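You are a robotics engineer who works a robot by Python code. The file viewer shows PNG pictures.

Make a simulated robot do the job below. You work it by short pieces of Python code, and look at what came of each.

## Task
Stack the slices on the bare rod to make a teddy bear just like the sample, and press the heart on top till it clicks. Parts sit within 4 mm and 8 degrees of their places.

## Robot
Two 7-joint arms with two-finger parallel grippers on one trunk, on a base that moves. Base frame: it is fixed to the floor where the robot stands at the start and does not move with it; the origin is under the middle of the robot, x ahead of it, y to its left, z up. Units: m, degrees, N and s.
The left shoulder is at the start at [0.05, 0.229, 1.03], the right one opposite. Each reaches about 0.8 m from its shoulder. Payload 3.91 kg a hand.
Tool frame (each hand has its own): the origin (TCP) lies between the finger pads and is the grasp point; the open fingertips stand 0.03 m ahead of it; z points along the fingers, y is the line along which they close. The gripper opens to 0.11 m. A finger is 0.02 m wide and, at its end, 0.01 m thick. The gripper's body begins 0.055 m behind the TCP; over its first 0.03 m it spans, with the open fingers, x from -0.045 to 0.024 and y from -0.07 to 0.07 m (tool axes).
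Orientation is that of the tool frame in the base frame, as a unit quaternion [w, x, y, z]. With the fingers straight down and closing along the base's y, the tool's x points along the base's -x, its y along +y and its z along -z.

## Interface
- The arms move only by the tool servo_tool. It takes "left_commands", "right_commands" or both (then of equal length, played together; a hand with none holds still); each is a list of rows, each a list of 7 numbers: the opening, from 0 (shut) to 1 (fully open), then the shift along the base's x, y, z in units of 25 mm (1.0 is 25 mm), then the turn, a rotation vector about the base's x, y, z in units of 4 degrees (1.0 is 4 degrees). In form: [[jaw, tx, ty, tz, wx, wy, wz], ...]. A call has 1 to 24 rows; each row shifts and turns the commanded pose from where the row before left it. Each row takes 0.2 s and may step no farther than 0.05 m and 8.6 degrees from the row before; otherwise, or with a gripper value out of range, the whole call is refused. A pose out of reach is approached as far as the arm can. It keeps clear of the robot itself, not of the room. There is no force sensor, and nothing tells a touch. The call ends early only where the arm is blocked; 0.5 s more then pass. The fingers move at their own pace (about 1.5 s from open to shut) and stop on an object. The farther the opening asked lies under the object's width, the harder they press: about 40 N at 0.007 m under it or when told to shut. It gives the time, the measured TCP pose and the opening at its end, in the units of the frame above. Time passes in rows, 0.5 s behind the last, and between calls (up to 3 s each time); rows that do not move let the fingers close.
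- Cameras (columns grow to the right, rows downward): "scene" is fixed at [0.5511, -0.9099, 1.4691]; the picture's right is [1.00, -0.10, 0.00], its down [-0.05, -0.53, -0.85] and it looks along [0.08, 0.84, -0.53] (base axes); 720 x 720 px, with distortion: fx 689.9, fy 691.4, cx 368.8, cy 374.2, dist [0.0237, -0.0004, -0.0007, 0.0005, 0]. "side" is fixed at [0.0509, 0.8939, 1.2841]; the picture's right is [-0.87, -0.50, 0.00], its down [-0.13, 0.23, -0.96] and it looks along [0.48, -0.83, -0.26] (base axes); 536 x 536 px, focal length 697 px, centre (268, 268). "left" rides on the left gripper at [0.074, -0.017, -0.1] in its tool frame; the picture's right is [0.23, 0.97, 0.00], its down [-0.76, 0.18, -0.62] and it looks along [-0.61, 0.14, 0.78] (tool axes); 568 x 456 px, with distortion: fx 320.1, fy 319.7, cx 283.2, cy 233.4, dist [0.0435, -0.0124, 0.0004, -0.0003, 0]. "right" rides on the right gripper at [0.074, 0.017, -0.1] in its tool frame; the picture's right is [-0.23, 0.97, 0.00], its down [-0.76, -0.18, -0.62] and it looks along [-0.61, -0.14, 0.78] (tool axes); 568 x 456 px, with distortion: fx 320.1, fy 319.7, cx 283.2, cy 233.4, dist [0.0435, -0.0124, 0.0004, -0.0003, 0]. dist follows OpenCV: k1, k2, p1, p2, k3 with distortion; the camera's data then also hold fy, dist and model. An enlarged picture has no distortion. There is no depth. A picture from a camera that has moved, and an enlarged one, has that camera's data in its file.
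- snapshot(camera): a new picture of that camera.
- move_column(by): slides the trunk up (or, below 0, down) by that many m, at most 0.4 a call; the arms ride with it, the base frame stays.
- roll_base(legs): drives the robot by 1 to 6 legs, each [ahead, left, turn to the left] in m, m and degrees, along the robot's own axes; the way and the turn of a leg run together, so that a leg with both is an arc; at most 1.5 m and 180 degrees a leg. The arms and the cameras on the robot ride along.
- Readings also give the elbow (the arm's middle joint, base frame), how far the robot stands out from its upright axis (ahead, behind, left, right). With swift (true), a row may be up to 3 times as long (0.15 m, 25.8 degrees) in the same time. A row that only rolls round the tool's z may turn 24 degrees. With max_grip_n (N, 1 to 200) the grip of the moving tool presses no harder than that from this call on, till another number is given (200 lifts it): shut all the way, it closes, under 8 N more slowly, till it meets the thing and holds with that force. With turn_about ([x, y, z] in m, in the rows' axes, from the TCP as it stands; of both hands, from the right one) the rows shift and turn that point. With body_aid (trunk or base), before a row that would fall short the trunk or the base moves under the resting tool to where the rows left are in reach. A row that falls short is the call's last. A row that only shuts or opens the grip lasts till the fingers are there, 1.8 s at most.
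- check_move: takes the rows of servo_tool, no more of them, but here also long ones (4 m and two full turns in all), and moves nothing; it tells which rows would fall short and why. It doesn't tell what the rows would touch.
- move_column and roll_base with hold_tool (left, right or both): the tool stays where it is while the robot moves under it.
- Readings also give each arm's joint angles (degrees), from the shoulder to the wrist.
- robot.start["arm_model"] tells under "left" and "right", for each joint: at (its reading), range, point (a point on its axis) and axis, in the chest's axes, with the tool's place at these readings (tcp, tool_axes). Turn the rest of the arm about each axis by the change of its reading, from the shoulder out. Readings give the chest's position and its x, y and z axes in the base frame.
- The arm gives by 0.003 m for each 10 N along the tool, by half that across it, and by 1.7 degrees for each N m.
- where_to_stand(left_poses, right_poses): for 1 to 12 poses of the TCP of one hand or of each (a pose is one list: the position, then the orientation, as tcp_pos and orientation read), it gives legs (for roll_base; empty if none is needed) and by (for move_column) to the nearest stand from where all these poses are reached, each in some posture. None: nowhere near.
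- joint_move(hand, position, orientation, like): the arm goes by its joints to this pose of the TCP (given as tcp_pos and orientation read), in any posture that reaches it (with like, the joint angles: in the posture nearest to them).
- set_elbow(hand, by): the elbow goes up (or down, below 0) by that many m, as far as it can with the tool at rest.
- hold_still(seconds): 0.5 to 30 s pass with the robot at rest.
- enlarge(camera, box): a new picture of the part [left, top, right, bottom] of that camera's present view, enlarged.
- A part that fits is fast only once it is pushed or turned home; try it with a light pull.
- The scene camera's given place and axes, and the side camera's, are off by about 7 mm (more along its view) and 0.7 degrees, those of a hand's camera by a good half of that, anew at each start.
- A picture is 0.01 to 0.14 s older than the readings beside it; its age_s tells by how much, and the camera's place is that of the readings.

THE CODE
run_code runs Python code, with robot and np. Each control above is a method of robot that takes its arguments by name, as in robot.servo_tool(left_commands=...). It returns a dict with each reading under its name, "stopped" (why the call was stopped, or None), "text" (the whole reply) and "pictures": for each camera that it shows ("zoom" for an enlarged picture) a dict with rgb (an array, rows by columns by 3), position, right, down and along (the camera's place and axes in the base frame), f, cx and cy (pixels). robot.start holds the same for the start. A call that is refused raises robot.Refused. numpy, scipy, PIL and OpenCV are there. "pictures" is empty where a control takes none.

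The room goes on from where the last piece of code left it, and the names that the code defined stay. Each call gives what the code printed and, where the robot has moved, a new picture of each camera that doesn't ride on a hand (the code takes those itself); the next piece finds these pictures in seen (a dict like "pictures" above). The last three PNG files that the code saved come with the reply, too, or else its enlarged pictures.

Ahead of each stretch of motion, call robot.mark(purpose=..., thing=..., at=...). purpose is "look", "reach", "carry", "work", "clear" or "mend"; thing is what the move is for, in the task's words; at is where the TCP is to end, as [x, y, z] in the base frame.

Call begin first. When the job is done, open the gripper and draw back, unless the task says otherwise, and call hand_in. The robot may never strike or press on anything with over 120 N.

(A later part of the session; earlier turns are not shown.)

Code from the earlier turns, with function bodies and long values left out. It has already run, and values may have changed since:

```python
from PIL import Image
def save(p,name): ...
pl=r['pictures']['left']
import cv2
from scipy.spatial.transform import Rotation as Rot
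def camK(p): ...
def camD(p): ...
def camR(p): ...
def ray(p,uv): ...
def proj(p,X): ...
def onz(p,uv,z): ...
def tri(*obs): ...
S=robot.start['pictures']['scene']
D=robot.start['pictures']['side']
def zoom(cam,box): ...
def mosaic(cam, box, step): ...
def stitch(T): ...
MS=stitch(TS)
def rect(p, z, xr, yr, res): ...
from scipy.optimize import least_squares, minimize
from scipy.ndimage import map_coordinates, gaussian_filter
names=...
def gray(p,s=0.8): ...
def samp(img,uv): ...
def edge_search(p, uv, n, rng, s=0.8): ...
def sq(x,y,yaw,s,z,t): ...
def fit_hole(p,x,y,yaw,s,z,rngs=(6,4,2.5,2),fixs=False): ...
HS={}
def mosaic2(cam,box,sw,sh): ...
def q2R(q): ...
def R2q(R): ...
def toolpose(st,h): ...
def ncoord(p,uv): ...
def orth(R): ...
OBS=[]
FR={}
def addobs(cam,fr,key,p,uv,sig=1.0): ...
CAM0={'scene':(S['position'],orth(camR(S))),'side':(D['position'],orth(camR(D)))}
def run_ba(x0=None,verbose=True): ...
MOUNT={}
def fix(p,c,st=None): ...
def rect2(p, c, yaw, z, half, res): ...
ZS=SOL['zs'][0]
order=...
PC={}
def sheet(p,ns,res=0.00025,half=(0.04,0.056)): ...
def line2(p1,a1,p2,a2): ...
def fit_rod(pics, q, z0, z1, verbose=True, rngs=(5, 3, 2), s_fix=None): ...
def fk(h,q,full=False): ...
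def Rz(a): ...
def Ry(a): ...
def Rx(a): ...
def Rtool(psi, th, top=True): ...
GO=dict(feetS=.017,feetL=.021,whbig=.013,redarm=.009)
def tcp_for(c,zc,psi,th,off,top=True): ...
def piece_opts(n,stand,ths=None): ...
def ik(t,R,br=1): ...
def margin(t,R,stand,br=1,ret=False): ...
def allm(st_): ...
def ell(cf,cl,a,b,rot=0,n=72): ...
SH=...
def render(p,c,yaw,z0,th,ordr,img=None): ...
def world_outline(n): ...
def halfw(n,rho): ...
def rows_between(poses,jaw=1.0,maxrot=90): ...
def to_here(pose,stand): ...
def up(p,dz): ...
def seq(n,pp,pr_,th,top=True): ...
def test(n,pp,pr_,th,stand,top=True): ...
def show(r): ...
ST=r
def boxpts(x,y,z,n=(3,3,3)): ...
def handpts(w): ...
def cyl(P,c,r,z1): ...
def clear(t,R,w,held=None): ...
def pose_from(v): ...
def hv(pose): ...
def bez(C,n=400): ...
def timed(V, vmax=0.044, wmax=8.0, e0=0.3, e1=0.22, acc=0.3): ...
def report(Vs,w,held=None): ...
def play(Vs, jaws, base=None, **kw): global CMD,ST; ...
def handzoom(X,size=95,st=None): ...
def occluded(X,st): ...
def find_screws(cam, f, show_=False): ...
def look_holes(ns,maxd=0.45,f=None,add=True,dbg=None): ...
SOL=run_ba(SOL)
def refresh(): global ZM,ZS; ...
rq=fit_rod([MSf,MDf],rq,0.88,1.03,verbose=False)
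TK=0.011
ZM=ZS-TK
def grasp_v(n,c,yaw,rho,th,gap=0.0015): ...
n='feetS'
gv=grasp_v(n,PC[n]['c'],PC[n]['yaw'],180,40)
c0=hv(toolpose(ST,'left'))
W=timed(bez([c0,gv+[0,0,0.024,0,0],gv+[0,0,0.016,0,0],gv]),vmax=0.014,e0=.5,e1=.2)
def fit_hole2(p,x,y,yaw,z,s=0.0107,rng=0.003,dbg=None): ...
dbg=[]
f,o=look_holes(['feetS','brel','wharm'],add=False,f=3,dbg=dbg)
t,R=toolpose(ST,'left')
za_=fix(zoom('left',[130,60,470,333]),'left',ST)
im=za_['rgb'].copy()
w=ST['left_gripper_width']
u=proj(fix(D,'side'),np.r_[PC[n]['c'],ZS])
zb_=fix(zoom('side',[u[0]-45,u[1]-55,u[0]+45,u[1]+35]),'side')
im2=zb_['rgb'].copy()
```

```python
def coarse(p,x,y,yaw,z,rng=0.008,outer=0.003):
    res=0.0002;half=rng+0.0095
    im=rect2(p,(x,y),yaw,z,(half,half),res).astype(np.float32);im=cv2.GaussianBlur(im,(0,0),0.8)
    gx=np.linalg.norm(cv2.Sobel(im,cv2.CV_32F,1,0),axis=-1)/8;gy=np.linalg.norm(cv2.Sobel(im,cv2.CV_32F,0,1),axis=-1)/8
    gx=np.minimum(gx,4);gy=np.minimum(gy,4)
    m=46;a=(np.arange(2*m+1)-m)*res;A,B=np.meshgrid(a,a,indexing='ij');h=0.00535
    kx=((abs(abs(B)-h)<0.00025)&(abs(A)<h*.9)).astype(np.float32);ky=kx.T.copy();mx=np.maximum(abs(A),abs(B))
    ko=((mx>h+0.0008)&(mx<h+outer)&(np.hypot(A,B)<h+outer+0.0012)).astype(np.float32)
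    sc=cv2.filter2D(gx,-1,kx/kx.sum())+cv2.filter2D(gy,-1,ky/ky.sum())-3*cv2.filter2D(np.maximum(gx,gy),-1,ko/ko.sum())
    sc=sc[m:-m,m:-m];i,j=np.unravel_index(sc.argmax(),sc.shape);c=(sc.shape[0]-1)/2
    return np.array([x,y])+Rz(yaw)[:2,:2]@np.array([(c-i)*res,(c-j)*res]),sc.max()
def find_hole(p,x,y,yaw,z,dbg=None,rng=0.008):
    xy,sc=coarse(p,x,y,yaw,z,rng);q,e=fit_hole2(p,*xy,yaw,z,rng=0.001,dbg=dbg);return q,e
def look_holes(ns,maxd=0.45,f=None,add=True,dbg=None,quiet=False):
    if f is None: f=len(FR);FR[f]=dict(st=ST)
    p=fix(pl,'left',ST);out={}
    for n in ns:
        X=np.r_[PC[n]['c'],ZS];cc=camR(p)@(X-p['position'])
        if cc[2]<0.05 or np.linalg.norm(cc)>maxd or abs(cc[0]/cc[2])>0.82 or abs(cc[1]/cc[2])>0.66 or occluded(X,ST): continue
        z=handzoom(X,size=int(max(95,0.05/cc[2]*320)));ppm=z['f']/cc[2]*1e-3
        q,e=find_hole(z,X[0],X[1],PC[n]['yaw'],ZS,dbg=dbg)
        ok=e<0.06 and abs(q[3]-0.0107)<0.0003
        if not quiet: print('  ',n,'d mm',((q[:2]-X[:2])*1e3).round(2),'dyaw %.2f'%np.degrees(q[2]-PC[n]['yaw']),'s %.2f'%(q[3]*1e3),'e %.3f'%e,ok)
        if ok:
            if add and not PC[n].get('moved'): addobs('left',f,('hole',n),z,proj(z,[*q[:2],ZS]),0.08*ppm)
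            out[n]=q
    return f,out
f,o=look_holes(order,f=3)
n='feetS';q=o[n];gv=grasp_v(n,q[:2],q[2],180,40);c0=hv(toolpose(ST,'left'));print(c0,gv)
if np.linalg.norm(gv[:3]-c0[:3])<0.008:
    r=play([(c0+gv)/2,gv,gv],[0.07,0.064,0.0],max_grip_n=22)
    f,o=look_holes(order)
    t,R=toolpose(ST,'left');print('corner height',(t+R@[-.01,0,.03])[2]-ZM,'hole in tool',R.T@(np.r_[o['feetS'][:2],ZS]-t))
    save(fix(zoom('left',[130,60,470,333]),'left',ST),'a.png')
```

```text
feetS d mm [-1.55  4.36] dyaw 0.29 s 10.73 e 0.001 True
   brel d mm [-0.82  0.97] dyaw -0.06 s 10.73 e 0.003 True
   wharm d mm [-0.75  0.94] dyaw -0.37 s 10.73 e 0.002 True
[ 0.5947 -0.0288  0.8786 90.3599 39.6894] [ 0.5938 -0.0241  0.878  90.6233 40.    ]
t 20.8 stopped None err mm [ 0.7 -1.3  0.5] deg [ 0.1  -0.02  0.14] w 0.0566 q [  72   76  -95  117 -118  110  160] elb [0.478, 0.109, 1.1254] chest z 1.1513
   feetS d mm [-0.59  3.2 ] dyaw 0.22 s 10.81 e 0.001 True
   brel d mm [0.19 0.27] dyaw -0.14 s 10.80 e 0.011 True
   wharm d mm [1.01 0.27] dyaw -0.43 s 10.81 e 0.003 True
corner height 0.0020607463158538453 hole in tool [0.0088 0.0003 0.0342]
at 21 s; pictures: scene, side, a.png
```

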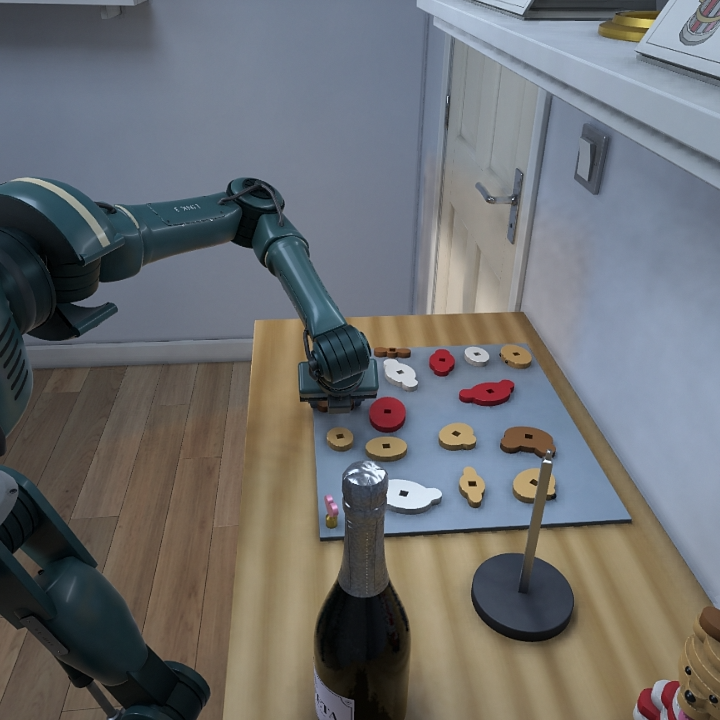

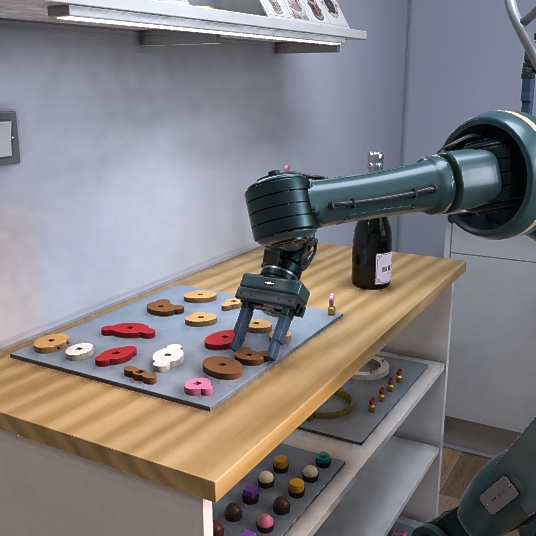

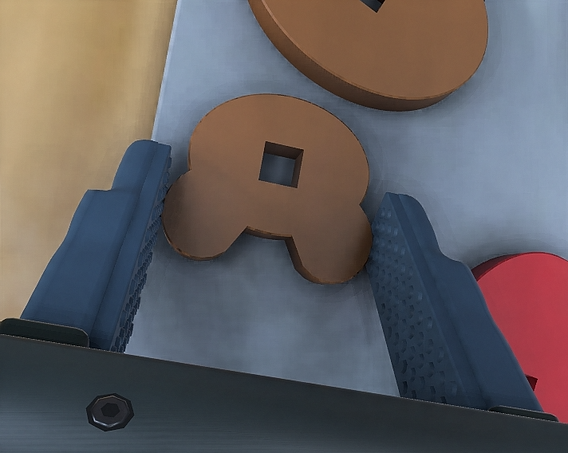

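```python
import inspect
def run_ba(x0=None,verbose=True):
    idx={};val=[];pri=[]
    def add(key,v,sig=None):
        idx[key]=slice(len(val),len(val)+len(v))
        if sig is not None:
            for i,(a,s) in enumerate(zip(v,sig)): pri.append((len(val)+i,a,s))
        val.extend(v)
    for c in('scene','side'): add(c,[0]*6,[.007,.007,.012]+[np.radians(.7)]*3)
    add('left',[0]*6,[.004,.004,.005]+[np.radians(.45)]*3)
    add('zs',[0.858]);add('zm',[0.847]);add('rod',[0.785,-0.39,0.85,1.04]);add('scr',[0.006,0.015,-0.048]);add('hs',[0.01072],[0.0002])
    for n in names: add(('hole',n),list(HS[n][:2]+[0.008,0]));add(('yaw',n),[PC[n]['yaw']],[0.02])
    for i,v in enumerate([(.55,.175),(.95,.175),(.95,-.3),(.55,-.3)]): add(('mat',i),list(v))
    for f in FR:
        for h in('left','right'):
            if any(o[1]==f and(o[0]==h or (o[2][0] in('scr','tip') and o[2][1]==h)) for o in OBS):
                add(('n',f,h),[0]*6,[.0006]*3+[np.radians(.12)]*3)
    val=np.array(val,float);pri=np.array(pri);pi=pri[:,0].astype(int)
    if x0:
        for k_,s in idx.items():
            if k_ in x0: val[s]=x0[k_]
    TP={(f,h):toolpose(FR[f]['st'],h) for f in FR for h in('left','right')}
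    def rv(v): return cv2.Rodrigues(np.array(v))[0]
    def res(x):
        cache={}
        def tool(f,h):
            if (f,h,'t') not in cache:
                t,R=TP[f,h];n=x[idx[('n',f,h)]];cache[f,h,'t']=(t+n[:3],rv(n[3:])@R)
            return cache[f,h,'t']
        def cam(c,f):
            if c in CAM0: f=None
            if (c,f) not in cache:
                if c in CAM0: t,R=CAM0[c]
                else:
                    tt,Rt=tool(f,c);t=tt+Rt@MOUNT[c][0];R=MOUNT[c][1]@Rt.T
                d=x[idx[c]];cache[c,f]=(t+R.T@d[:3],rv(d[3:])@R)
            return cache[c,f]
        out=[];zs=x[idx['zs']][0]
        for c,f,key,n,sig in OBS:
            if key[0]=='hole': X=np.array([*x[idx[key]],zs])
            elif key[0]=='hc':
                a=x[idx[('yaw',key[1])]][0]+np.pi/4+key[2]*np.pi/2;h=x[idx['hs']][0]/2**.5;cc=x[idx[('hole',key[1])]]
                X=np.array([cc[0]+h*np.cos(a),cc[1]+h*np.sin(a),zs])
            elif key[0]=='mat': X=np.array([*x[idx[key]],x[idx['zm']][0]])
            elif key[0]=='rod':
                r=x[idx['rod']];X=np.array([r[0],r[1],r[3] if key[1]=='top' else r[2]])
            else:
                t,R=tool(f,key[1]);w=FR[f]['st'][key[1]+'_gripper_width'];a,b,cz=x[idx['scr']]
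                X=t+R@([key[2]*a,key[3]*(w/2+b),cz] if key[0]=='scr' else [0,key[3]*(w/2+0.001),0.03])
            t,R=cam(c,f);v=R@(X-t);out.append((v[:2]/v[2]-n)/sig)
        return np.r_[np.concatenate(out),(x[pi]-pri[:,1])/pri[:,2]]
    r=least_squares(res,val,x_scale=0.001,loss='soft_l1',f_scale=2.0,max_nfev=25)
    sol={k_:r.x[s] for k_,s in idx.items()}
    cov=np.linalg.inv(r.jac.T@r.jac);sd=np.sqrt(np.diag(cov))
    if verbose:
        for k_ in('scene','side','left'): print(k_,(sol[k_][:3]*1e3).round(2),np.degrees(sol[k_][3:]).round(3),'sd',(sd[idx[k_]][:3]*1e3).round(2))
        for k_ in('zs','zm','rod','hs'): print(k_,sol[k_]*1e3,(sd[idx[k_]]*1e3).round(2))
        e=r.fun[:2*len(OBS)].reshape(-1,2);print('rms',np.sqrt((e**2).mean()))
        for o,ee in zip(OBS,e):
            if abs(ee).max()>2.5: print('  big',o[:3],ee)
    return sol
def look_holes(ns,maxd=0.45,f=None,add=True,dbg=None,quiet=False):
    if f is None: f=len(FR);FR[f]=dict(st=ST,cmd=CMD)
    p=fix(pl,'left',ST);out={}
    for n in ns:
        X=np.r_[PC[n]['c'],ZS];cc=camR(p)@(X-p['position'])
        if cc[2]<0.05 or np.linalg.norm(cc)>maxd or abs(cc[0]/cc[2])>0.82 or abs(cc[1]/cc[2])>0.66 or occluded(X,ST): continue
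        z=handzoom(X,size=int(max(95,0.05/cc[2]*320)));ppm=z['f']/cc[2]*1e-3
        q,e=find_hole(z,X[0],X[1],PC[n]['yaw'],ZS,dbg=dbg)
        ok=e<0.04 and abs(q[3]-0.01073)<0.0003
        if not quiet: print('  ',n,'d mm',((q[:2]-X[:2])*1e3).round(2),'dyaw %.2f'%np.degrees(q[2]-PC[n]['yaw']),'s %.3f'%(q[3]*1e3),'e %.3f'%e,ok)
        if ok:
            if add and not PC[n].get('moved') and np.linalg.norm(q[:2]-X[:2])<0.003:
                for k in range(4):
                    a=q[2]+np.pi/4+k*np.pi/2
                    addobs('left',f,('hc',n,k),z,proj(z,[q[0]+q[3]/2**.5*np.cos(a),q[1]+q[3]/2**.5*np.sin(a),ZS]),0.08*ppm)
            out[n]=q
    return f,out
OBS[:]=[o for o in OBS if o[1]!=4]
f,o=look_holes(order,f=4,quiet=True)
SOL=run_ba(SOL);refresh();ZM=ZS-TK
for k_ in SOL:
    if k_[0]=='n': print(k_,(SOL[k_][:3]*1e3).round(2),np.degrees(SOL[k_][3:]).round(2))
def inhand(guess,yawrel,dbg=None,th=None):
    # hole (top face centre) in the tool frame; the slice is taken to lie level at the tool's tilt th
    t,R=toolpose(ST,'left');v=hv((t,R));Rn=Rtool(0,th if th is not None else v[4]);pose=(np.zeros(3),Rn)
    X=Rn@guess;z=handzoom(X,size=110,st=pose)
    q,e=find_hole(z,X[0],X[1],np.radians(yawrel),X[2],dbg=dbg);H=np.r_[q[:2],X[2]];c=z['position']
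    H=c+(H-c)*SOL['hs'][0]/q[3]
    return Rn.T@H,np.degrees(q[2]),e,z
HT,YR,e,z=inhand(np.array([0.0088,0.0003,0.0342]),180,th=40);print(HT*1e3,YR,e)
t,R=toolpose(ST,'left');nz=SOL[('n',4,'left')];CMD=(t+nz[:3],CMD[1]);print('hole z',(CMD[0]+CMD[1]@HT)[2]-ZS, 'corner',(CMD[0]+CMD[1]@[-.01,0,.03])[2]-ZM)
RODXY=SOL['rod'][:2].copy();RODYAW=-19.0;ZPIN=SOL['rod'][3];ZB=SOL['rod'][2];rq[:2]=RODXY
def place_v(HT,YR,th,ztop,rho=180,xy=None,yaw=None):
    # tool pose that puts the hole's top centre on the rod's axis at height ztop; YR = slice's front relative to the heading
    front=(RODYAW if yaw is None else yaw)+180;psi=(front-YR+180)%360-180;R=Rtool(psi,th)
    return np.r_[np.r_[RODXY if xy is None else xy,ztop]-R@HT,psi,th]
def heldpts(n,HT,YR,th):
    Rn=Rtool(0,th);P=np.vstack(SH[n])[::3]@Rz(np.radians(YR))[:2,:2].T;H=Rn@HT
    P=np.vstack([np.c_[P,np.full(len(P),z)] for z in(0,-TK)])+H
    return P@Rn
pv=place_v(HT,YR,40,ZPIN+TK+0.004);c0=hv(CMD);print(c0,pv)
V=bez([c0,c0+[0,0,0.09,0,0],[0.64,-0.16,1.12,40,40],pv+[-0.02,0.05,0.035,0,0],pv+[0,0,0.025,0,0],pv]);W=timed(V)
report(W,0.057,heldpts('feetS',HT,YR,40));print(W[-7:])
print(robot.check_move(left_commands=rows_between([CMD]+[pose_from(v) for v in W]))['text'])
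```

```text
scene [ 4.01  0.92 -0.23] [-0.36  -0.185  0.971] sd [1.83 0.84 1.8 ]
side [ 5.77 -2.56 -2.62] [-0.076 -0.093 -0.165] sd [2.29 0.87 2.04]
left [-4.6   2.74  2.79] [ 0.124  0.279 -0.002] sd [0.39 0.66 0.49]
zs [858.7036] [0.58]
zm [847.2081] [0.68]
rod [ 785.2044 -397.2098  856.2556 1052.6483] [1.03 1.07 1.04 0.65]
hs [10.7173] [0.05]
rms 0.19879929353253628
('n', 0, 'left') [ 0.59 -0.25 -0.06] [-0.03  0.07  0.05]
('n', 0, 'right') [-0.09  0.03  0.2 ] [-0.04 -0.01 -0.02]
('n', 1, 'left') [-0.48  0.15 -0.12] [ 0.01  0.06 -0.11]
('n', 2, 'left') [-0.31  0.21  0.4 ] [ 0.04 -0.03  0.04]
('n', 3, 'left') [ 0.49 -0.68  0.12] [ 0.   -0.05 -0.04]
('n', 4, 'left') [-0.14  0.51 -0.59] [-0.03  0.05  0.07]
[ 9.3547  0.2642 32.735 ] 179.77882182588647 0.0014706453142880604
hole z 0.00014484829460947868 corner 0.0007990544239049324
[ 0.5944 -0.0249  0.8779 90.6233 40.    ] [  0.7586  -0.3879   1.0867 -18.7788  40.    ]
clearance {'rod': 0.025, 'rod/held': 0.007, 'bottle': 0.091, 'sample': 0.14, 'heart': 0.124, 'wall': 0.185, 'shelf': 0.074, 'mat': 0.013} rows 18
[[  0.6951  -0.2554   1.0941  13.32    40.    ]
 [  0.7077  -0.2815   1.1007   5.698   40.    ]
 [  0.721   -0.3091   1.1053  -1.9239  40.    ]
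 [  0.7355  -0.3389   1.1072  -9.5459  40.    ]
 [  0.7491  -0.3672   1.1042 -15.7629  40.    ]
 [  0.7573  -0.3849   1.0951 -18.5615  40.    ]
 [  0.7586  -0.3879   1.0867 -18.7788  40.    ]]
every row is in reach
at 21 s; pictures: scene, side, 346_zoom.png, 347_zoom.png, 348_zoom.png
```

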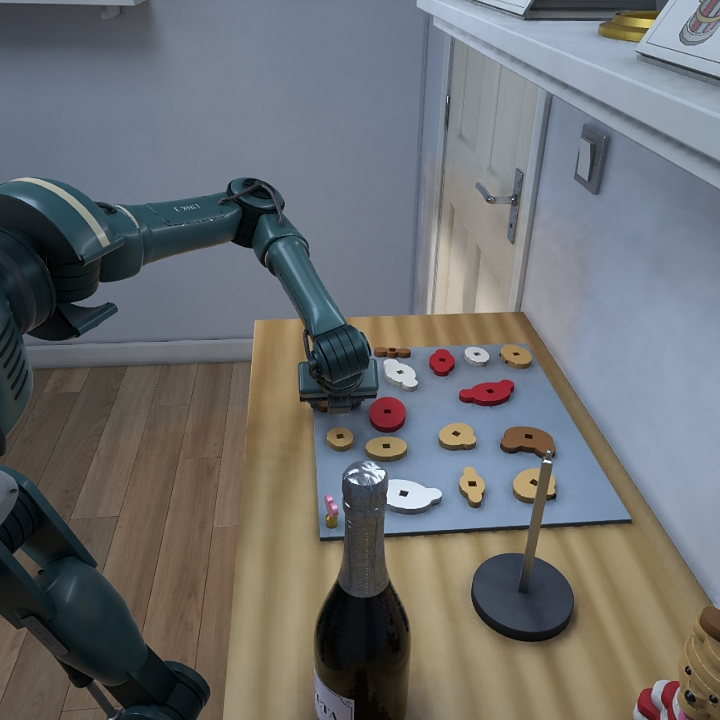

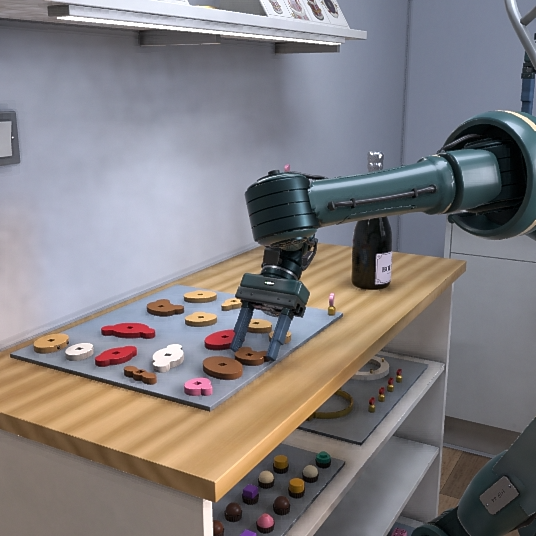

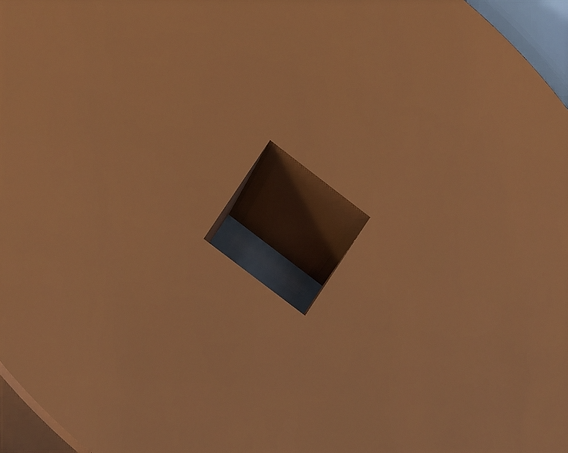

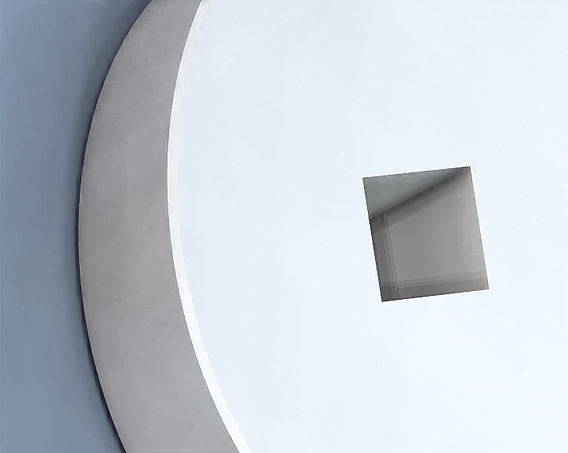

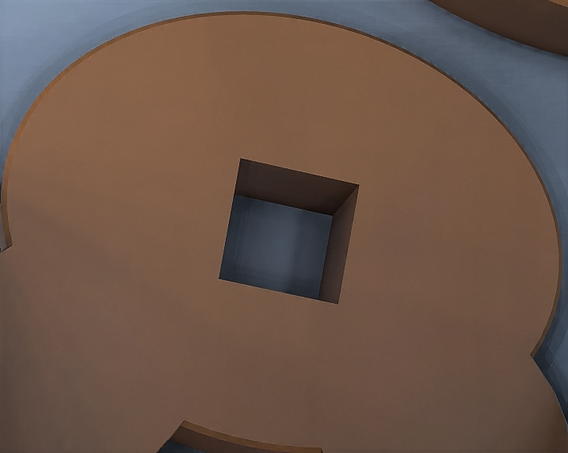

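```python
W=timed(V,e1=0.12,acc=0.22);print(W[-8:])
robot.mark(purpose='carry',thing='first slice onto the rod',at=[float(v) for v in place_v(HT,YR,40,ZB+TK)[:3]])
kb=int(np.argmin(abs(np.linalg.norm(W[:,:2]-pv[:2],axis=1)-0.06)))+1
r=play(W[:kb],0,base=CMD);stA=ST;cmdA=CMD
f,o=look_holes(order[1:])
ZA=handzoom(np.r_[RODXY,ZPIN-0.01],size=95);ZA2=fix(zoom('left',[284,0,568,228]),'left',ST)
print(inhand(HT,180,th=40)[:3])
save(robot.snapshot(camera='left')['pictures']['left'],'l.png')
im=ZA['rgb'].copy();cv2.circle(im,tuple(int(v) for v in proj(ZA,np.r_[RODXY,ZPIN])),2,(0,255,0),-1)
Image.fromarray(np.hstack([im,ZA2['rgb']])).save('a.png')
```

```text
[[  0.6921  -0.249    1.0922  15.2448  40.    ]
 [  0.7045  -0.2749   1.0992   7.6029  40.    ]
 [  0.7176  -0.3021   1.1044  -0.0389  40.    ]
 [  0.7318  -0.3313   1.1071  -7.6808  40.    ]
 [  0.7441  -0.3568   1.1061 -13.6414  40.    ]
 [  0.7538  -0.3773   1.1007 -17.5432  40.    ]
 [  0.7582  -0.387    1.0916 -18.739   40.    ]
 [  0.7586  -0.3879   1.0867 -18.7788  40.    ]]
t 24.4 stopped None err mm [-2.8  2.6 -0.2] deg [ 0.05 -0.69  0.03] w 0.0566 q [ 116   46 -105  105 -112   80   78] elb [0.5457, -0.019, 1.2493] chest z 1.1531
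   feetL d mm [-1.28  2.62] dyaw -0.19 s 10.750 e 0.007 True
   snout d mm [-1.7   2.43] dyaw 0.09 s 10.734 e 0.009 True
   nose d mm [-1.24  2.17] dyaw -0.47 s 10.734 e 0.007 True
(array([0.0092, 0.0003, 0.0327]), np.float64(179.77349262640251), np.float64(0.0013990857053438818))
at 24 s; pictures: scene, side, l.png, a.png
```

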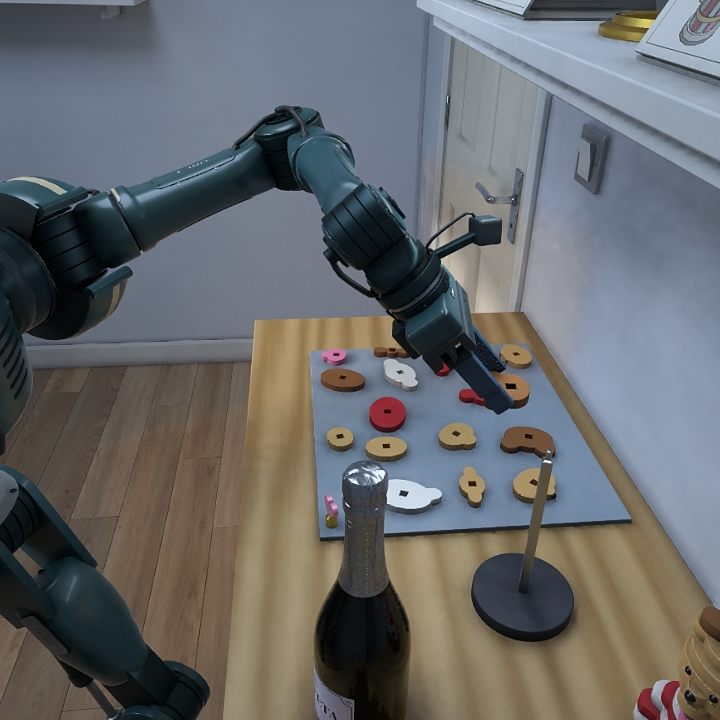

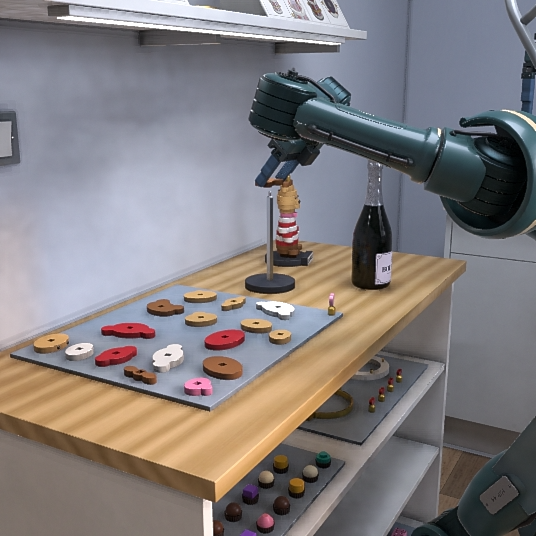

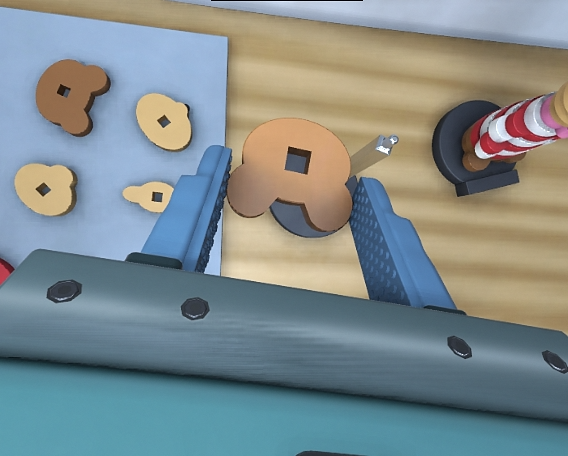

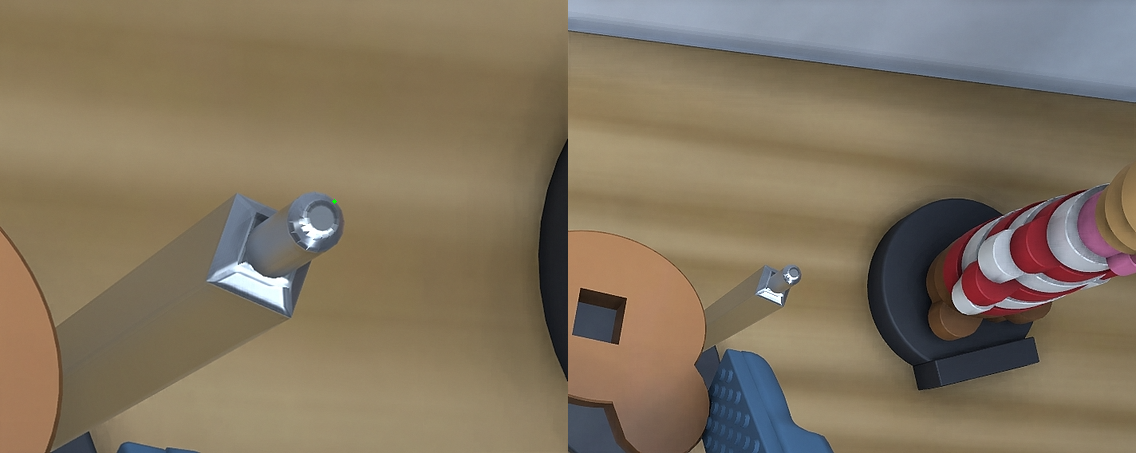

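```python
r=robot.snapshot(camera='left');print([k for k in r.keys()]);print(r['text'][:600])
print((r['pictures']['left']['position']), CMD[0]+CMD[1]@MOUNT['left'][0])
ZAc=fix(ZA,'left',CMD)
Cn=onz(ZAc,[(238,193),(207,279.5),(291.5,317)],1.040);print(Cn,np.linalg.norm(np.diff(Cn,axis=0),axis=1))
d1=Cn[0]-Cn[1];d2=Cn[1]-Cn[2];print(np.degrees(np.arctan2(d1[1],d1[0])),np.degrees(np.arctan2(d2[1],d2[0]))-90,(Cn[0]+Cn[2])/2,onz(ZAc,(321,217),ZPIN),RODXY)
Image.fromarray(rect2(ZAc,RODXY,np.radians(-19),1.040,(0.012,0.012),0.00004)).save('a.png')
```

```text
['stopped', 'text', 'taken', 'pictures']
taken
[ 0.722  -0.3106  1.2291] [ 0.7267 -0.3141  1.2327]
[[ 0.7916 -0.3954  1.04  ]
 [ 0.7822 -0.3923  1.04  ]
 [ 0.779  -0.4018  1.04  ]] [0.0098 0.01  ]
-18.156924629648664 -18.67815887725054 [ 0.7853 -0.3986  1.04  ] [ 0.7854 -0.3983  1.0526] [ 0.7852 -0.3972]
at 24 s; pictures: a.png
```

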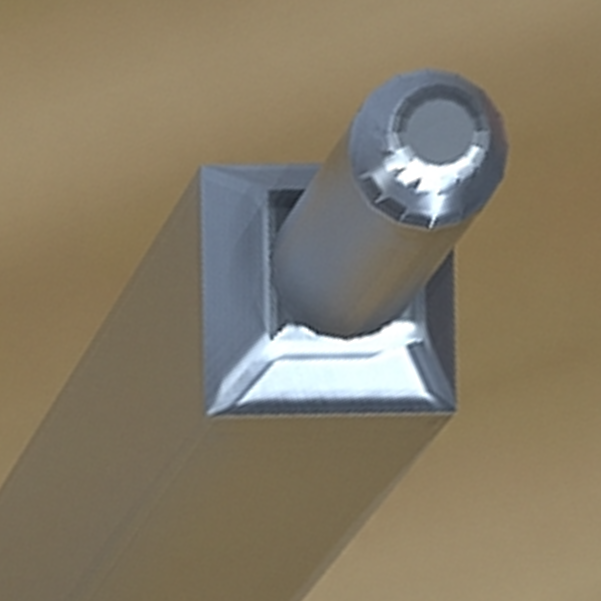

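```python
addobs('left',5,('rod','top'),ZA,(321,217),1.5)
src=None
LOOSE={1,5}
_ls=least_squares
def run_ba2(x0=None,verbose=True):
    # same as run_ba, with loose priors for frames read while the arm still moved
    idx={};val=[];pri=[]
    def add(key,v,sig=None):
        idx[key]=slice(len(val),len(val)+len(v))
        if sig is not None:
            for i,(a,s) in enumerate(zip(v,sig)): pri.append((len(val)+i,a,s))
        val.extend(v)
    for c in('scene','side'): add(c,[0]*6,[.007,.007,.012]+[np.radians(.7)]*3)
    add('left',[0]*6,[.004,.004,.005]+[np.radians(.45)]*3)
    add('zs',[0.858]);add('zm',[0.847]);add('rod',[0.785,-0.39,0.85,1.04]);add('scr',[0.006,0.015,-0.048]);add('hs',[0.01072],[0.0002])
    for n in names: add(('hole',n),list(HS[n][:2]+[0.008,0]));add(('yaw',n),[PC[n]['yaw']],[0.02])
    for i,v in enumerate([(.55,.175),(.95,.175),(.95,-.3),(.55,-.3)]): add(('mat',i),list(v))
    for f in FR:
        for h in('left','right'):
            if any(o[1]==f and(o[0]==h or (o[2][0] in('scr','tip') and o[2][1]==h)) for o in OBS):
                k=5 if f in LOOSE else 1
                add(('n',f,h),[0]*6,[.0006*k]*3+[np.radians(.12*k)]*3)
    val=np.array(val,float);pri=np.array(pri);pi=pri[:,0].astype(int)
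    if x0:
        for k_,s in idx.items():
            if k_ in x0: val[s]=x0[k_]
    TP={(f,h):toolpose(FR[f]['st'],h) for f in FR for h in('left','right')}
    def rv(v): return cv2.Rodrigues(np.array(v))[0]
    def res(x):
        cache={}
        def tool(f,h):
            if (f,h,'t') not in cache:
                t,R=TP[f,h];n=x[idx[('n',f,h)]];cache[f,h,'t']=(t+n[:3],rv(n[3:])@R)
            return cache[f,h,'t']
        def cam(c,f):
            if c in CAM0: f=None
            if (c,f) not in cache:
                if c in CAM0: t,R=CAM0[c]
                else:
                    tt,Rt=tool(f,c);t=tt+Rt@MOUNT[c][0];R=MOUNT[c][1]@Rt.T
                d=x[idx[c]];cache[c,f]=(t+R.T@d[:3],rv(d[3:])@R)
            return cache[c,f]
        out=[];zs=x[idx['zs']][0]
        for c,f,key,n,sig in OBS:
            if key[0]=='hole': X=np.array([*x[idx[key]],zs])
            elif key[0]=='hc':
                a=x[idx[('yaw',key[1])]][0]+np.pi/4+key[2]*np.pi/2;h=x[idx['hs']][0]/2**.5;cc=x[idx[('hole',key[1])]]
                X=np.array([cc[0]+h*np.cos(a),cc[1]+h*np.sin(a),zs])
            elif key[0]=='mat': X=np.array([*x[idx[key]],x[idx['zm']][0]])
            elif key[0]=='rod':
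                r=x[idx['rod']];X=np.array([r[0],r[1],r[3] if key[1]=='top' else r[2]])
            else:
                t,R=tool(f,key[1]);w=FR[f]['st'][key[1]+'_gripper_width'];a,b,cz=x[idx['scr']]
                X=t+R@([key[2]*a,key[3]*(w/2+b),cz] if key[0]=='scr' else [0,key[3]*(w/2+0.001),0.03])
            t,R=cam(c,f);v=R@(X-t);out.append((v[:2]/v[2]-n)/sig)
        return np.r_[np.concatenate(out),(x[pi]-pri[:,1])/pri[:,2]]
    r=least_squares(res,val,x_scale=0.001,loss='soft_l1',f_scale=2.0,max_nfev=25)
    sol={k_:r.x[s] for k_,s in idx.items()}
    cov=np.linalg.inv(r.jac.T@r.jac);sd=np.sqrt(np.diag(cov))
    if verbose:
        for k_ in('scene','side','left'): print(k_,(sol[k_][:3]*1e3).round(2),np.degrees(sol[k_][3:]).round(3),'sd',(sd[idx[k_]][:3]*1e3).round(2))
        for k_ in('zs','rod','hs'): print(k_,sol[k_]*1e3,(sd[idx[k_]]*1e3).round(2))
        e=r.fun[:2*len(OBS)].reshape(-1,2);print('rms',np.sqrt((e**2).mean()))
        for o,ee in zip(OBS,e):
            if abs(ee).max()>2.5: print('  big',o[:3],ee)
    return sol
# add the finger screws as the scene camera sees them now
zq,sy,uv=find_screws('scene',5);print(sy,uv);im=zq['rgb'].copy()
c_=uv.mean(0).astype(int);crop=im[c_[1]-60:c_[1]+60,c_[0]-60:c_[0]+60];print(c_-60)
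Image.fromarray(cv2.resize(crop,None,fx=4,fy=4,interpolation=cv2.INTER_CUBIC)*2).save('a.png')
SOL=run_ba2(SOL)
for k_ in SOL:
    if k_[0]=='n': print(k_,(SOL[k_][:3]*1e3).round(2),np.degrees(SOL[k_][3:]).round(2))
```

```text
1 [[392.0263 345.9678]
 [332.9263 384.6968]]
[302 305]
scene [3.88 0.58 1.29] [-0.356 -0.161  0.994] sd [1.89 0.91 2.01]
side [ 6.84 -2.63 -1.95] [-0.069 -0.051 -0.153] sd [2.34 0.88 2.48]
left [-4.9   2.4   2.85] [0.105 0.237 0.084] sd [0.54 0.75 0.49]
zs [858.8805] [0.65]
rod [ 784.6978 -396.2328  856.4311 1052.5794] [1.18 1.06 1.08 0.63]
hs [10.6934] [0.03]
rms 0.17803143146083975
('n', 0, 'left') [ 0.27 -0.06 -0.09] [0.03 0.01 0.01]
('n', 0, 'right') [-0.02  0.12  0.2 ] [-0.04 -0.01 -0.03]
('n', 1, 'left') [-1.39  0.17 -0.08] [ 0.08  0.09 -0.19]
('n', 2, 'left') [-0.39  0.18  0.36] [ 0.04 -0.01  0.03]
('n', 3, 'left') [ 0.4  -0.73  0.1 ] [ 0.   -0.04 -0.05]
('n', 4, 'left') [-0.24  0.47 -0.61] [-0.04  0.06  0.05]
('n', 5, 'left') [ 1.2  -0.82 -0.69] [-0.07  0.12 -0.12]
at 24 s; pictures: a.png
```

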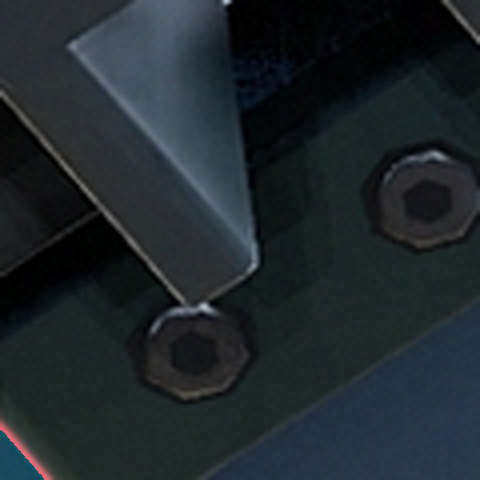

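```python
refresh();RODXY=SOL['rod'][:2].copy()
f,o=look_holes(order[1:],f=5,add=False)
ZA3=handzoom(np.r_[RODXY,ZPIN-0.01],size=95)
print(ZA['cx'],ZA['cy'],ZA3['cx'],ZA3['cy'])
for i in range(3):
    r=robot.snapshot(camera='left');print(r['pictures']['left']['position'],r['pictures']['left']['along'],r['pictures']['left']['age_s'],r['taken'])
print(stA['pictures'].keys(), stA['pictures']['left']['position'] if 'left' in stA['pictures'] else None)
Image.fromarray(np.hstack([ZA['rgb'],ZA3['rgb']])).save('a.png')
q=np.array(stA['left_joint angles']);t,R=fk('left',q);Rc=np.array(stA['chest axes']).T
print('fk',np.array(stA['chest position'])+Rc.T@t,np.array(stA['chest position'])+Rc@t,stA['left_tcp_pos'],CMD[0])
```

```text
feetL d mm [-0.59  2.04] dyaw -0.06 s 10.732 e 0.005 True
   snout d mm [-1.02  1.75] dyaw 0.19 s 10.722 e 0.013 True
   nose d mm [-0.54  1.59] dyaw -0.36 s 10.719 e 0.006 True
-341.6 782.3 -335.8 770.8
[ 0.722  -0.3106  1.2291] [ 0.0247 -0.1447 -0.9891] 0.082 
[ 0.722  -0.3106  1.2291] [ 0.0247 -0.1447 -0.9891] 0.082 
[ 0.722  -0.3106  1.2291] [ 0.0247 -0.1447 -0.9891] 0.082 
dict_keys([]) None
fk [0.5194 0.1594 1.1063] [ 0.7295 -0.329   1.1063] [0.729, -0.3287, 1.1069] [ 0.7318 -0.3313  1.1071]
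at 24 s; pictures: a.png
```

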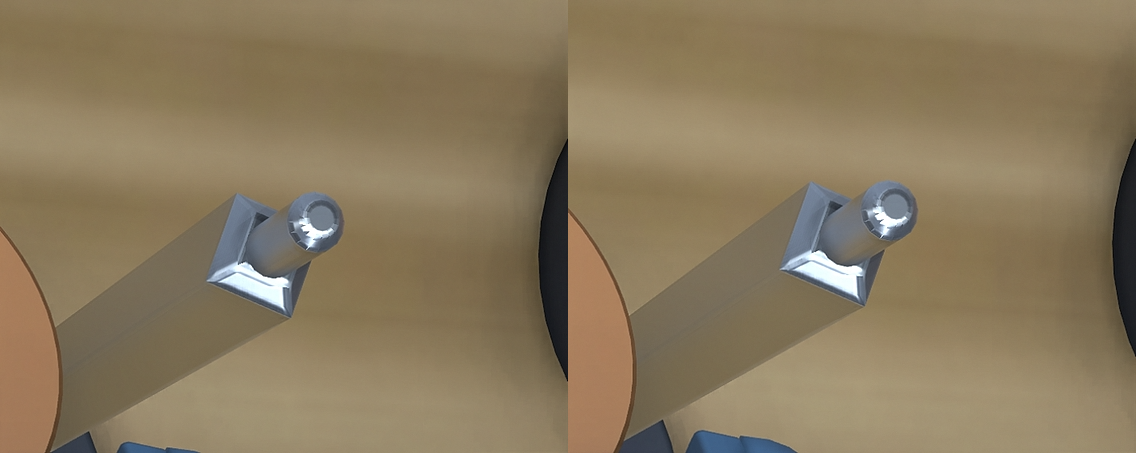

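```python
addobs('scene',5,('scr','left',1,1),zq,(408.6,355.1));addobs('scene',5,('scr','left',-1,1),zq,(350.4,393.4))
SOL=run_ba2(SOL);refresh();ZM=ZS-TK
for k_ in SOL:
    if k_[0]=='n': print(k_,(SOL[k_][:3]*1e3).round(2),np.degrees(SOL[k_][3:]).round(2))
print(SOL['scr'])
RODXY=SOL['rod'][:2].copy();ZPIN=SOL['rod'][3];ZB=SOL['rod'][2];rq[:2]=RODXY
def truepose(f):
    t,R=toolpose(FR[f]['st'],'left');nz=SOL[('n',f,'left')];return t+nz[:3],Rot.from_rotvec(nz[3:]).as_matrix()@R
ZAc=fix(ZA,'left',truepose(5));Cn=onz(ZAc,[(238,193),(207,279.5),(291.5,317)],ZPIN-0.0125)
d1=Cn[0]-Cn[1];d2=Cn[1]-Cn[2];print(np.degrees(np.arctan2(d1[1],d1[0])),np.degrees(np.arctan2(d2[1],d2[0]))-90,(Cn[0]+Cn[2])/2,RODXY)
RODYAW=-18.5
HT,YR,e,z=inhand(HT,180,th=40);print(HT,YR)
pv=place_v(HT,YR,40,ZPIN+TK+0.004)
W2=W[kb:]+np.outer(np.linspace(0,1,len(W)-kb+1)[1:],pv-W[-1])
r=play(W2,0,base=CMD)
HT,YR,e,z=inhand(HT,180,th=40);print(HT,YR,e)
save(z,'a.png')
```

```text
scene [3.46 0.81 1.49] [-0.364 -0.183  0.978] sd [1.81 0.84 1.98]
side [ 6.27 -2.53 -1.38] [-0.075 -0.086 -0.159] sd [2.21 0.87 2.34]
left [-4.92  2.75  2.86] [0.062 0.262 0.059] sd [0.53 0.56 0.49]
zs [858.9414] [0.64]
rod [ 784.4677 -396.4588  856.5038 1052.5913] [1.13 1.01 1.07 0.62]
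hs [10.6908] [0.03]
rms 0.1887278401694541
('n', 0, 'left') [ 0.27 -0.14 -0.11] [0.04 0.02 0.01]
('n', 0, 'right') [-0.05  0.1   0.19] [-0.04 -0.01 -0.03]
('n', 1, 'left') [-1.3  -0.08 -0.17] [ 0.04  0.11 -0.18]
('n', 2, 'left') [-0.37  0.22  0.36] [ 0.04 -0.02  0.03]
('n', 3, 'left') [ 0.41 -0.67  0.12] [ 0.   -0.04 -0.05]
('n', 4, 'left') [-0.24  0.53 -0.57] [-0.04  0.06  0.05]
('n', 5, 'left') [ 1.47 -1.37 -0.95] [-0.02  0.21 -0.12]
[ 0.0056  0.0156 -0.0486]
-18.32895607530933 -18.775385564111588 [ 0.7845 -0.3966  1.0401] [ 0.7845 -0.3965]
[ 0.0094 -0.0001  0.0325] 179.83276309897113
t 25.5 stopped None err mm [0.7 0.5 0.3] deg [-0.3  -0.24 -0.13] w 0.0566 q [ 110   39 -104   94 -111   70   67] elb [0.5632, -0.0598, 1.2318] chest z 1.1531
[ 0.0095 -0.0001  0.0324] 179.81819322554443 0.0051892693498714615
at 26 s; pictures: scene, side, a.png
```

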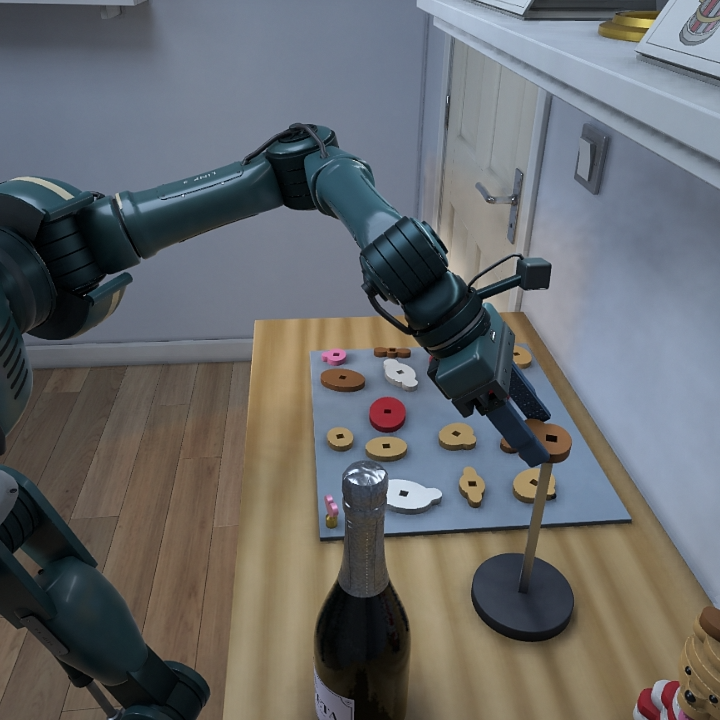

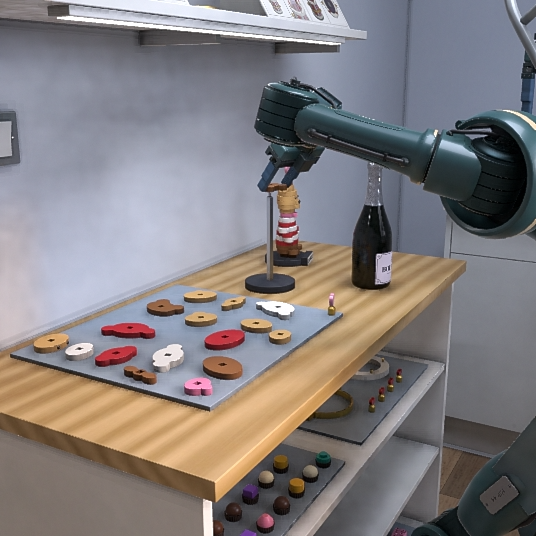

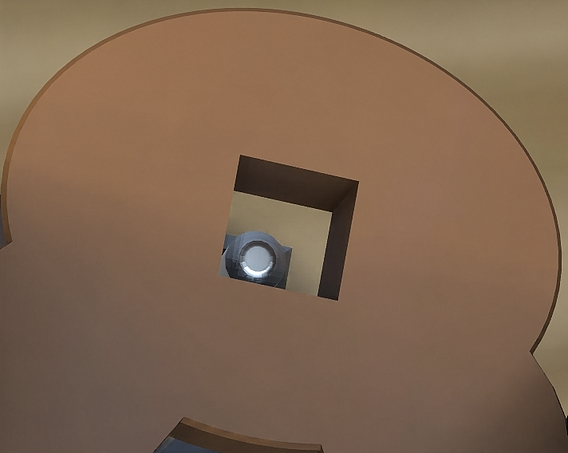

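```python
def find_pin(p,X,rng=0.003,r0=0.00125,dbg=None):
    res=0.00004;half=rng+0.003
    im=rect2(p,X[:2],0,X[2],(half,half),res).astype(np.float32);g=cv2.GaussianBlur(im,(0,0),1.5).mean(-1);N=len(g);c=(N-1)/2
    gx=cv2.Sobel(g,cv2.CV_32F,1,0)/8;gy=cv2.Sobel(g,cv2.CV_32F,0,1)/8;mag=np.hypot(gx,gy);sc_=np.minimum(mag,1.5)/(mag+1e-6)
    m=int(0.002/res);a=np.arange(-m,m+1);B,A=np.meshgrid(a,a);rr=np.hypot(A,B)*res+1e-9
    ring=np.exp(-((rr-r0)/0.00008)**2);ring/=ring.sum();ux=B*res/rr;uy=A*res/rr
    w=sc_/(mag+1e-6)
    F=lambda I,K: cv2.filter2D(I.astype(np.float32),-1,K.astype(np.float32))
    s=F(gx*gx*w,ring*(ux*ux-uy*uy*.5))+F(gy*gy*w,ring*(uy*uy-ux*ux*.5))+3*F(gx*gy*w,ring*ux*uy)
    inn=(rr<r0-0.00025).astype(float);s-=1.5*F(np.minimum(mag,1.5),inn/inn.sum())
    k=int(0.003/res);s[:k]=s[-k:]=-9;s[:,:k]=s[:,-k:]=-9
    i,j=np.unravel_index(s.argmax(),s.shape)
    if dbg is not None:
        o=im.clip(0,255).astype(np.uint8).copy();cv2.circle(o,(int(j),int(i)),int(r0/res),(0,255,0),1);dbg.append(o)
    return np.array([X[0]+(c-i)*res,X[1]+(c-j)*res,X[2]]),s.max()
def align(n,th,dbg=None,yawrel=180):
    # offset of the pin from the held slice's hole, in the base frame
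    global HT,YR
    HT,YR,e,z=inhand(HT,yawrel,th=th,dbg=dbg)
    t,R=toolpose(ST,'left');t=np.r_[t[:2],0.5*(t[2]+CMD[0][2])];zz=fix(z,'left',(t,R));H=t+R@HT
    P,sc=find_pin(zz,np.r_[H[:2],ZPIN],dbg=dbg)
    down=R@Rtool(0,th).T@[0,0,-1.];Hb=H+down*TK
    d=P[:2]-Hb[:2];yawerr=(RODYAW+180-(hv((t,R))[3]+YR)+180)%360-180
    print('  in hand',(HT*1e3).round(2),'yaw %.2f'%YR,'e %.3f'%e,'| pin-hole mm',(d*1e3).round(2),'score %.2f'%sc,'yaw err %.2f'%yawerr,'bottom over pin %.1f'%((Hb[2]-ZPIN)*1e3),'pin at',(P[:2]*1e3).round(1))
    return d,yawerr,sc,e,z
dbg=[];d,ye,sc,e,z=align('feetS',40,dbg)
t,R=toolpose(ST,'left');H=t+R@HT;u=proj(fix(S,'scene'),H);zq=fix(zoom('scene',[u[0]-60,u[1]-60,u[0]+60,u[1]+60]),'scene')
q,e=find_hole(zq,H[0],H[1],np.radians(RODYAW),H[2],dbg=dbg);print('scene: hole',q,np.degrees(q[2]),e,'rod-hole',(RODXY-q[:2])*1e3,H)
Image.fromarray(np.hstack([cv2.resize(x,(420,420)) for x in dbg]+[cv2.resize(zq['rgb'],(420,420))])).save('a.png')
```

```text
in hand [ 9.46 -0.14 32.39] yaw 179.79 e 0.006 | pin-hole mm [0.75 0.02] score 0.39 yaw err 0.17 bottom over pin 4.4 pin at [ 786.  -396.1]
scene: hole [ 0.7838 -0.3972 -0.3239  0.0107] -18.557297053481605 0.014786722348640244 rod-hole [0.6381 0.7525] [ 0.7852 -0.3961  1.0681]
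at 26 s; pictures: a.png
```

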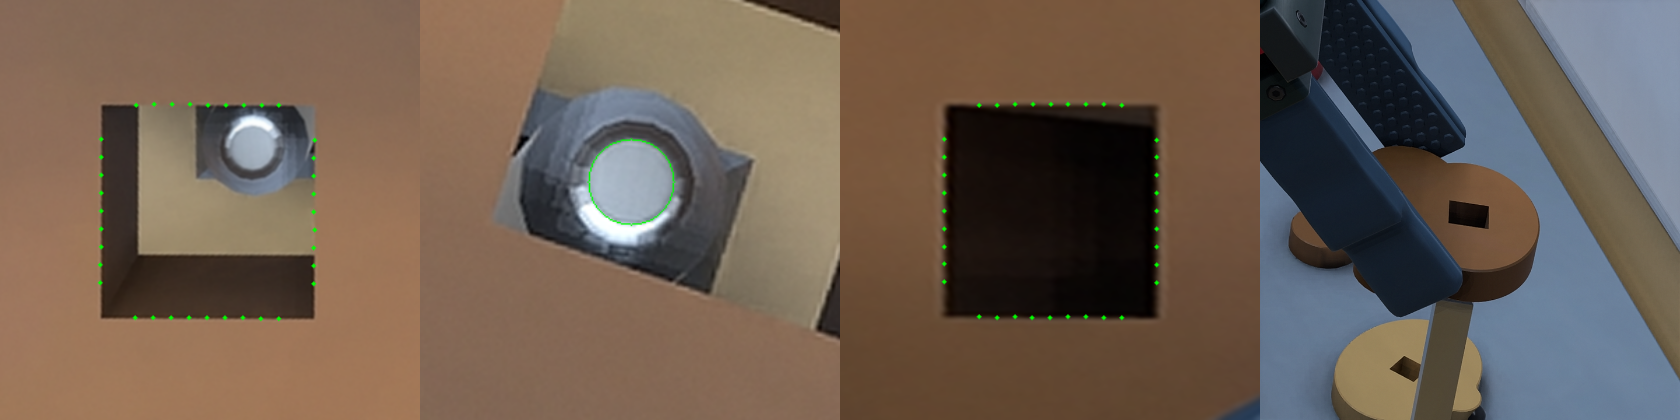

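```python
c0=hv(CMD);c1=c0+[d[0],d[1],0,0.1,0]
dz=np.cumsum([3,5,5,4,4,5,6])*1e-3
r=play([c1-[0,0,z_,0,0] for z_ in dz],0,base=CMD)
dbg=[];H0=HT.copy();HT2,YR2,e,z=inhand(HT,180,th=40,dbg=dbg);print((HT2-H0)*1e3,YR2,e)
def rodshift(ref=None):
    z=fix(zoom('scene',[465,530,585,650]),'scene');return z
RB0=fix(MS,'scene');zz=rodshift()
def base_center(p,c):
    # far rim of the round foot, and its near lower edge, against the table
    a=np.radians(np.linspace(-20,160,60));P=np.c_[c[0]+0.055*np.cos(a),c[1]+0.055*np.sin(a),np.full(60,ZB-0.0008)]
    a2=np.radians(np.linspace(190,320,40));P2=np.c_[c[0]+0.055*np.cos(a2),c[1]+0.055*np.sin(a2),np.full(40,ZB-0.015)]
    out=[]
    for Q in(P,P2):
        uv=proj(p,Q);n=uv-proj(p,np.r_[c,Q[0,2]]);n/=np.linalg.norm(n,axis=1)[:,None];e,g=edge_search(p,uv,n,14,s=1.2);out.append(onz(p,e,Q[0,2])[:,:2])
    f=lambda v: np.r_[np.linalg.norm(out[0]-v[:2],axis=1)-0.0553,np.linalg.norm(out[1]-v[:2],axis=1)-0.0553]*1e3
    r=least_squares(f,np.array(c),loss='cauchy',f_scale=0.3,x_scale=1e-3);return r.x
BC0=base_center(RB0,RODXY);print(BC0,(base_center(zz,RODXY)-BC0)*1e3)
t,R=toolpose(ST,'left');H=t+R@HT;u=proj(fix(S,'scene'),H);zq=fix(zoom('scene',[u[0]-60,u[1]-60,u[0]+60,u[1]+60]),'scene')
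Image.fromarray(np.hstack([z['rgb'],cv2.resize(zq['rgb'],(453,453))])).save('a.png')
```

```text
t 27.2 stopped None err mm [0.5 0.5 1.3] deg [-0.23 -0.25 -0.08] w 0.0566 q [ 107   40 -105   95 -115   68   70] elb [0.5659, -0.0574, 1.2203] chest z 1.1531
[ 0.5972 -0.1677 -1.1567] 179.6191223015987 0.21346837210183683
[ 0.7844 -0.3966] [-0.0267  0.022 ]
at 27 s; pictures: scene, side, a.png
```

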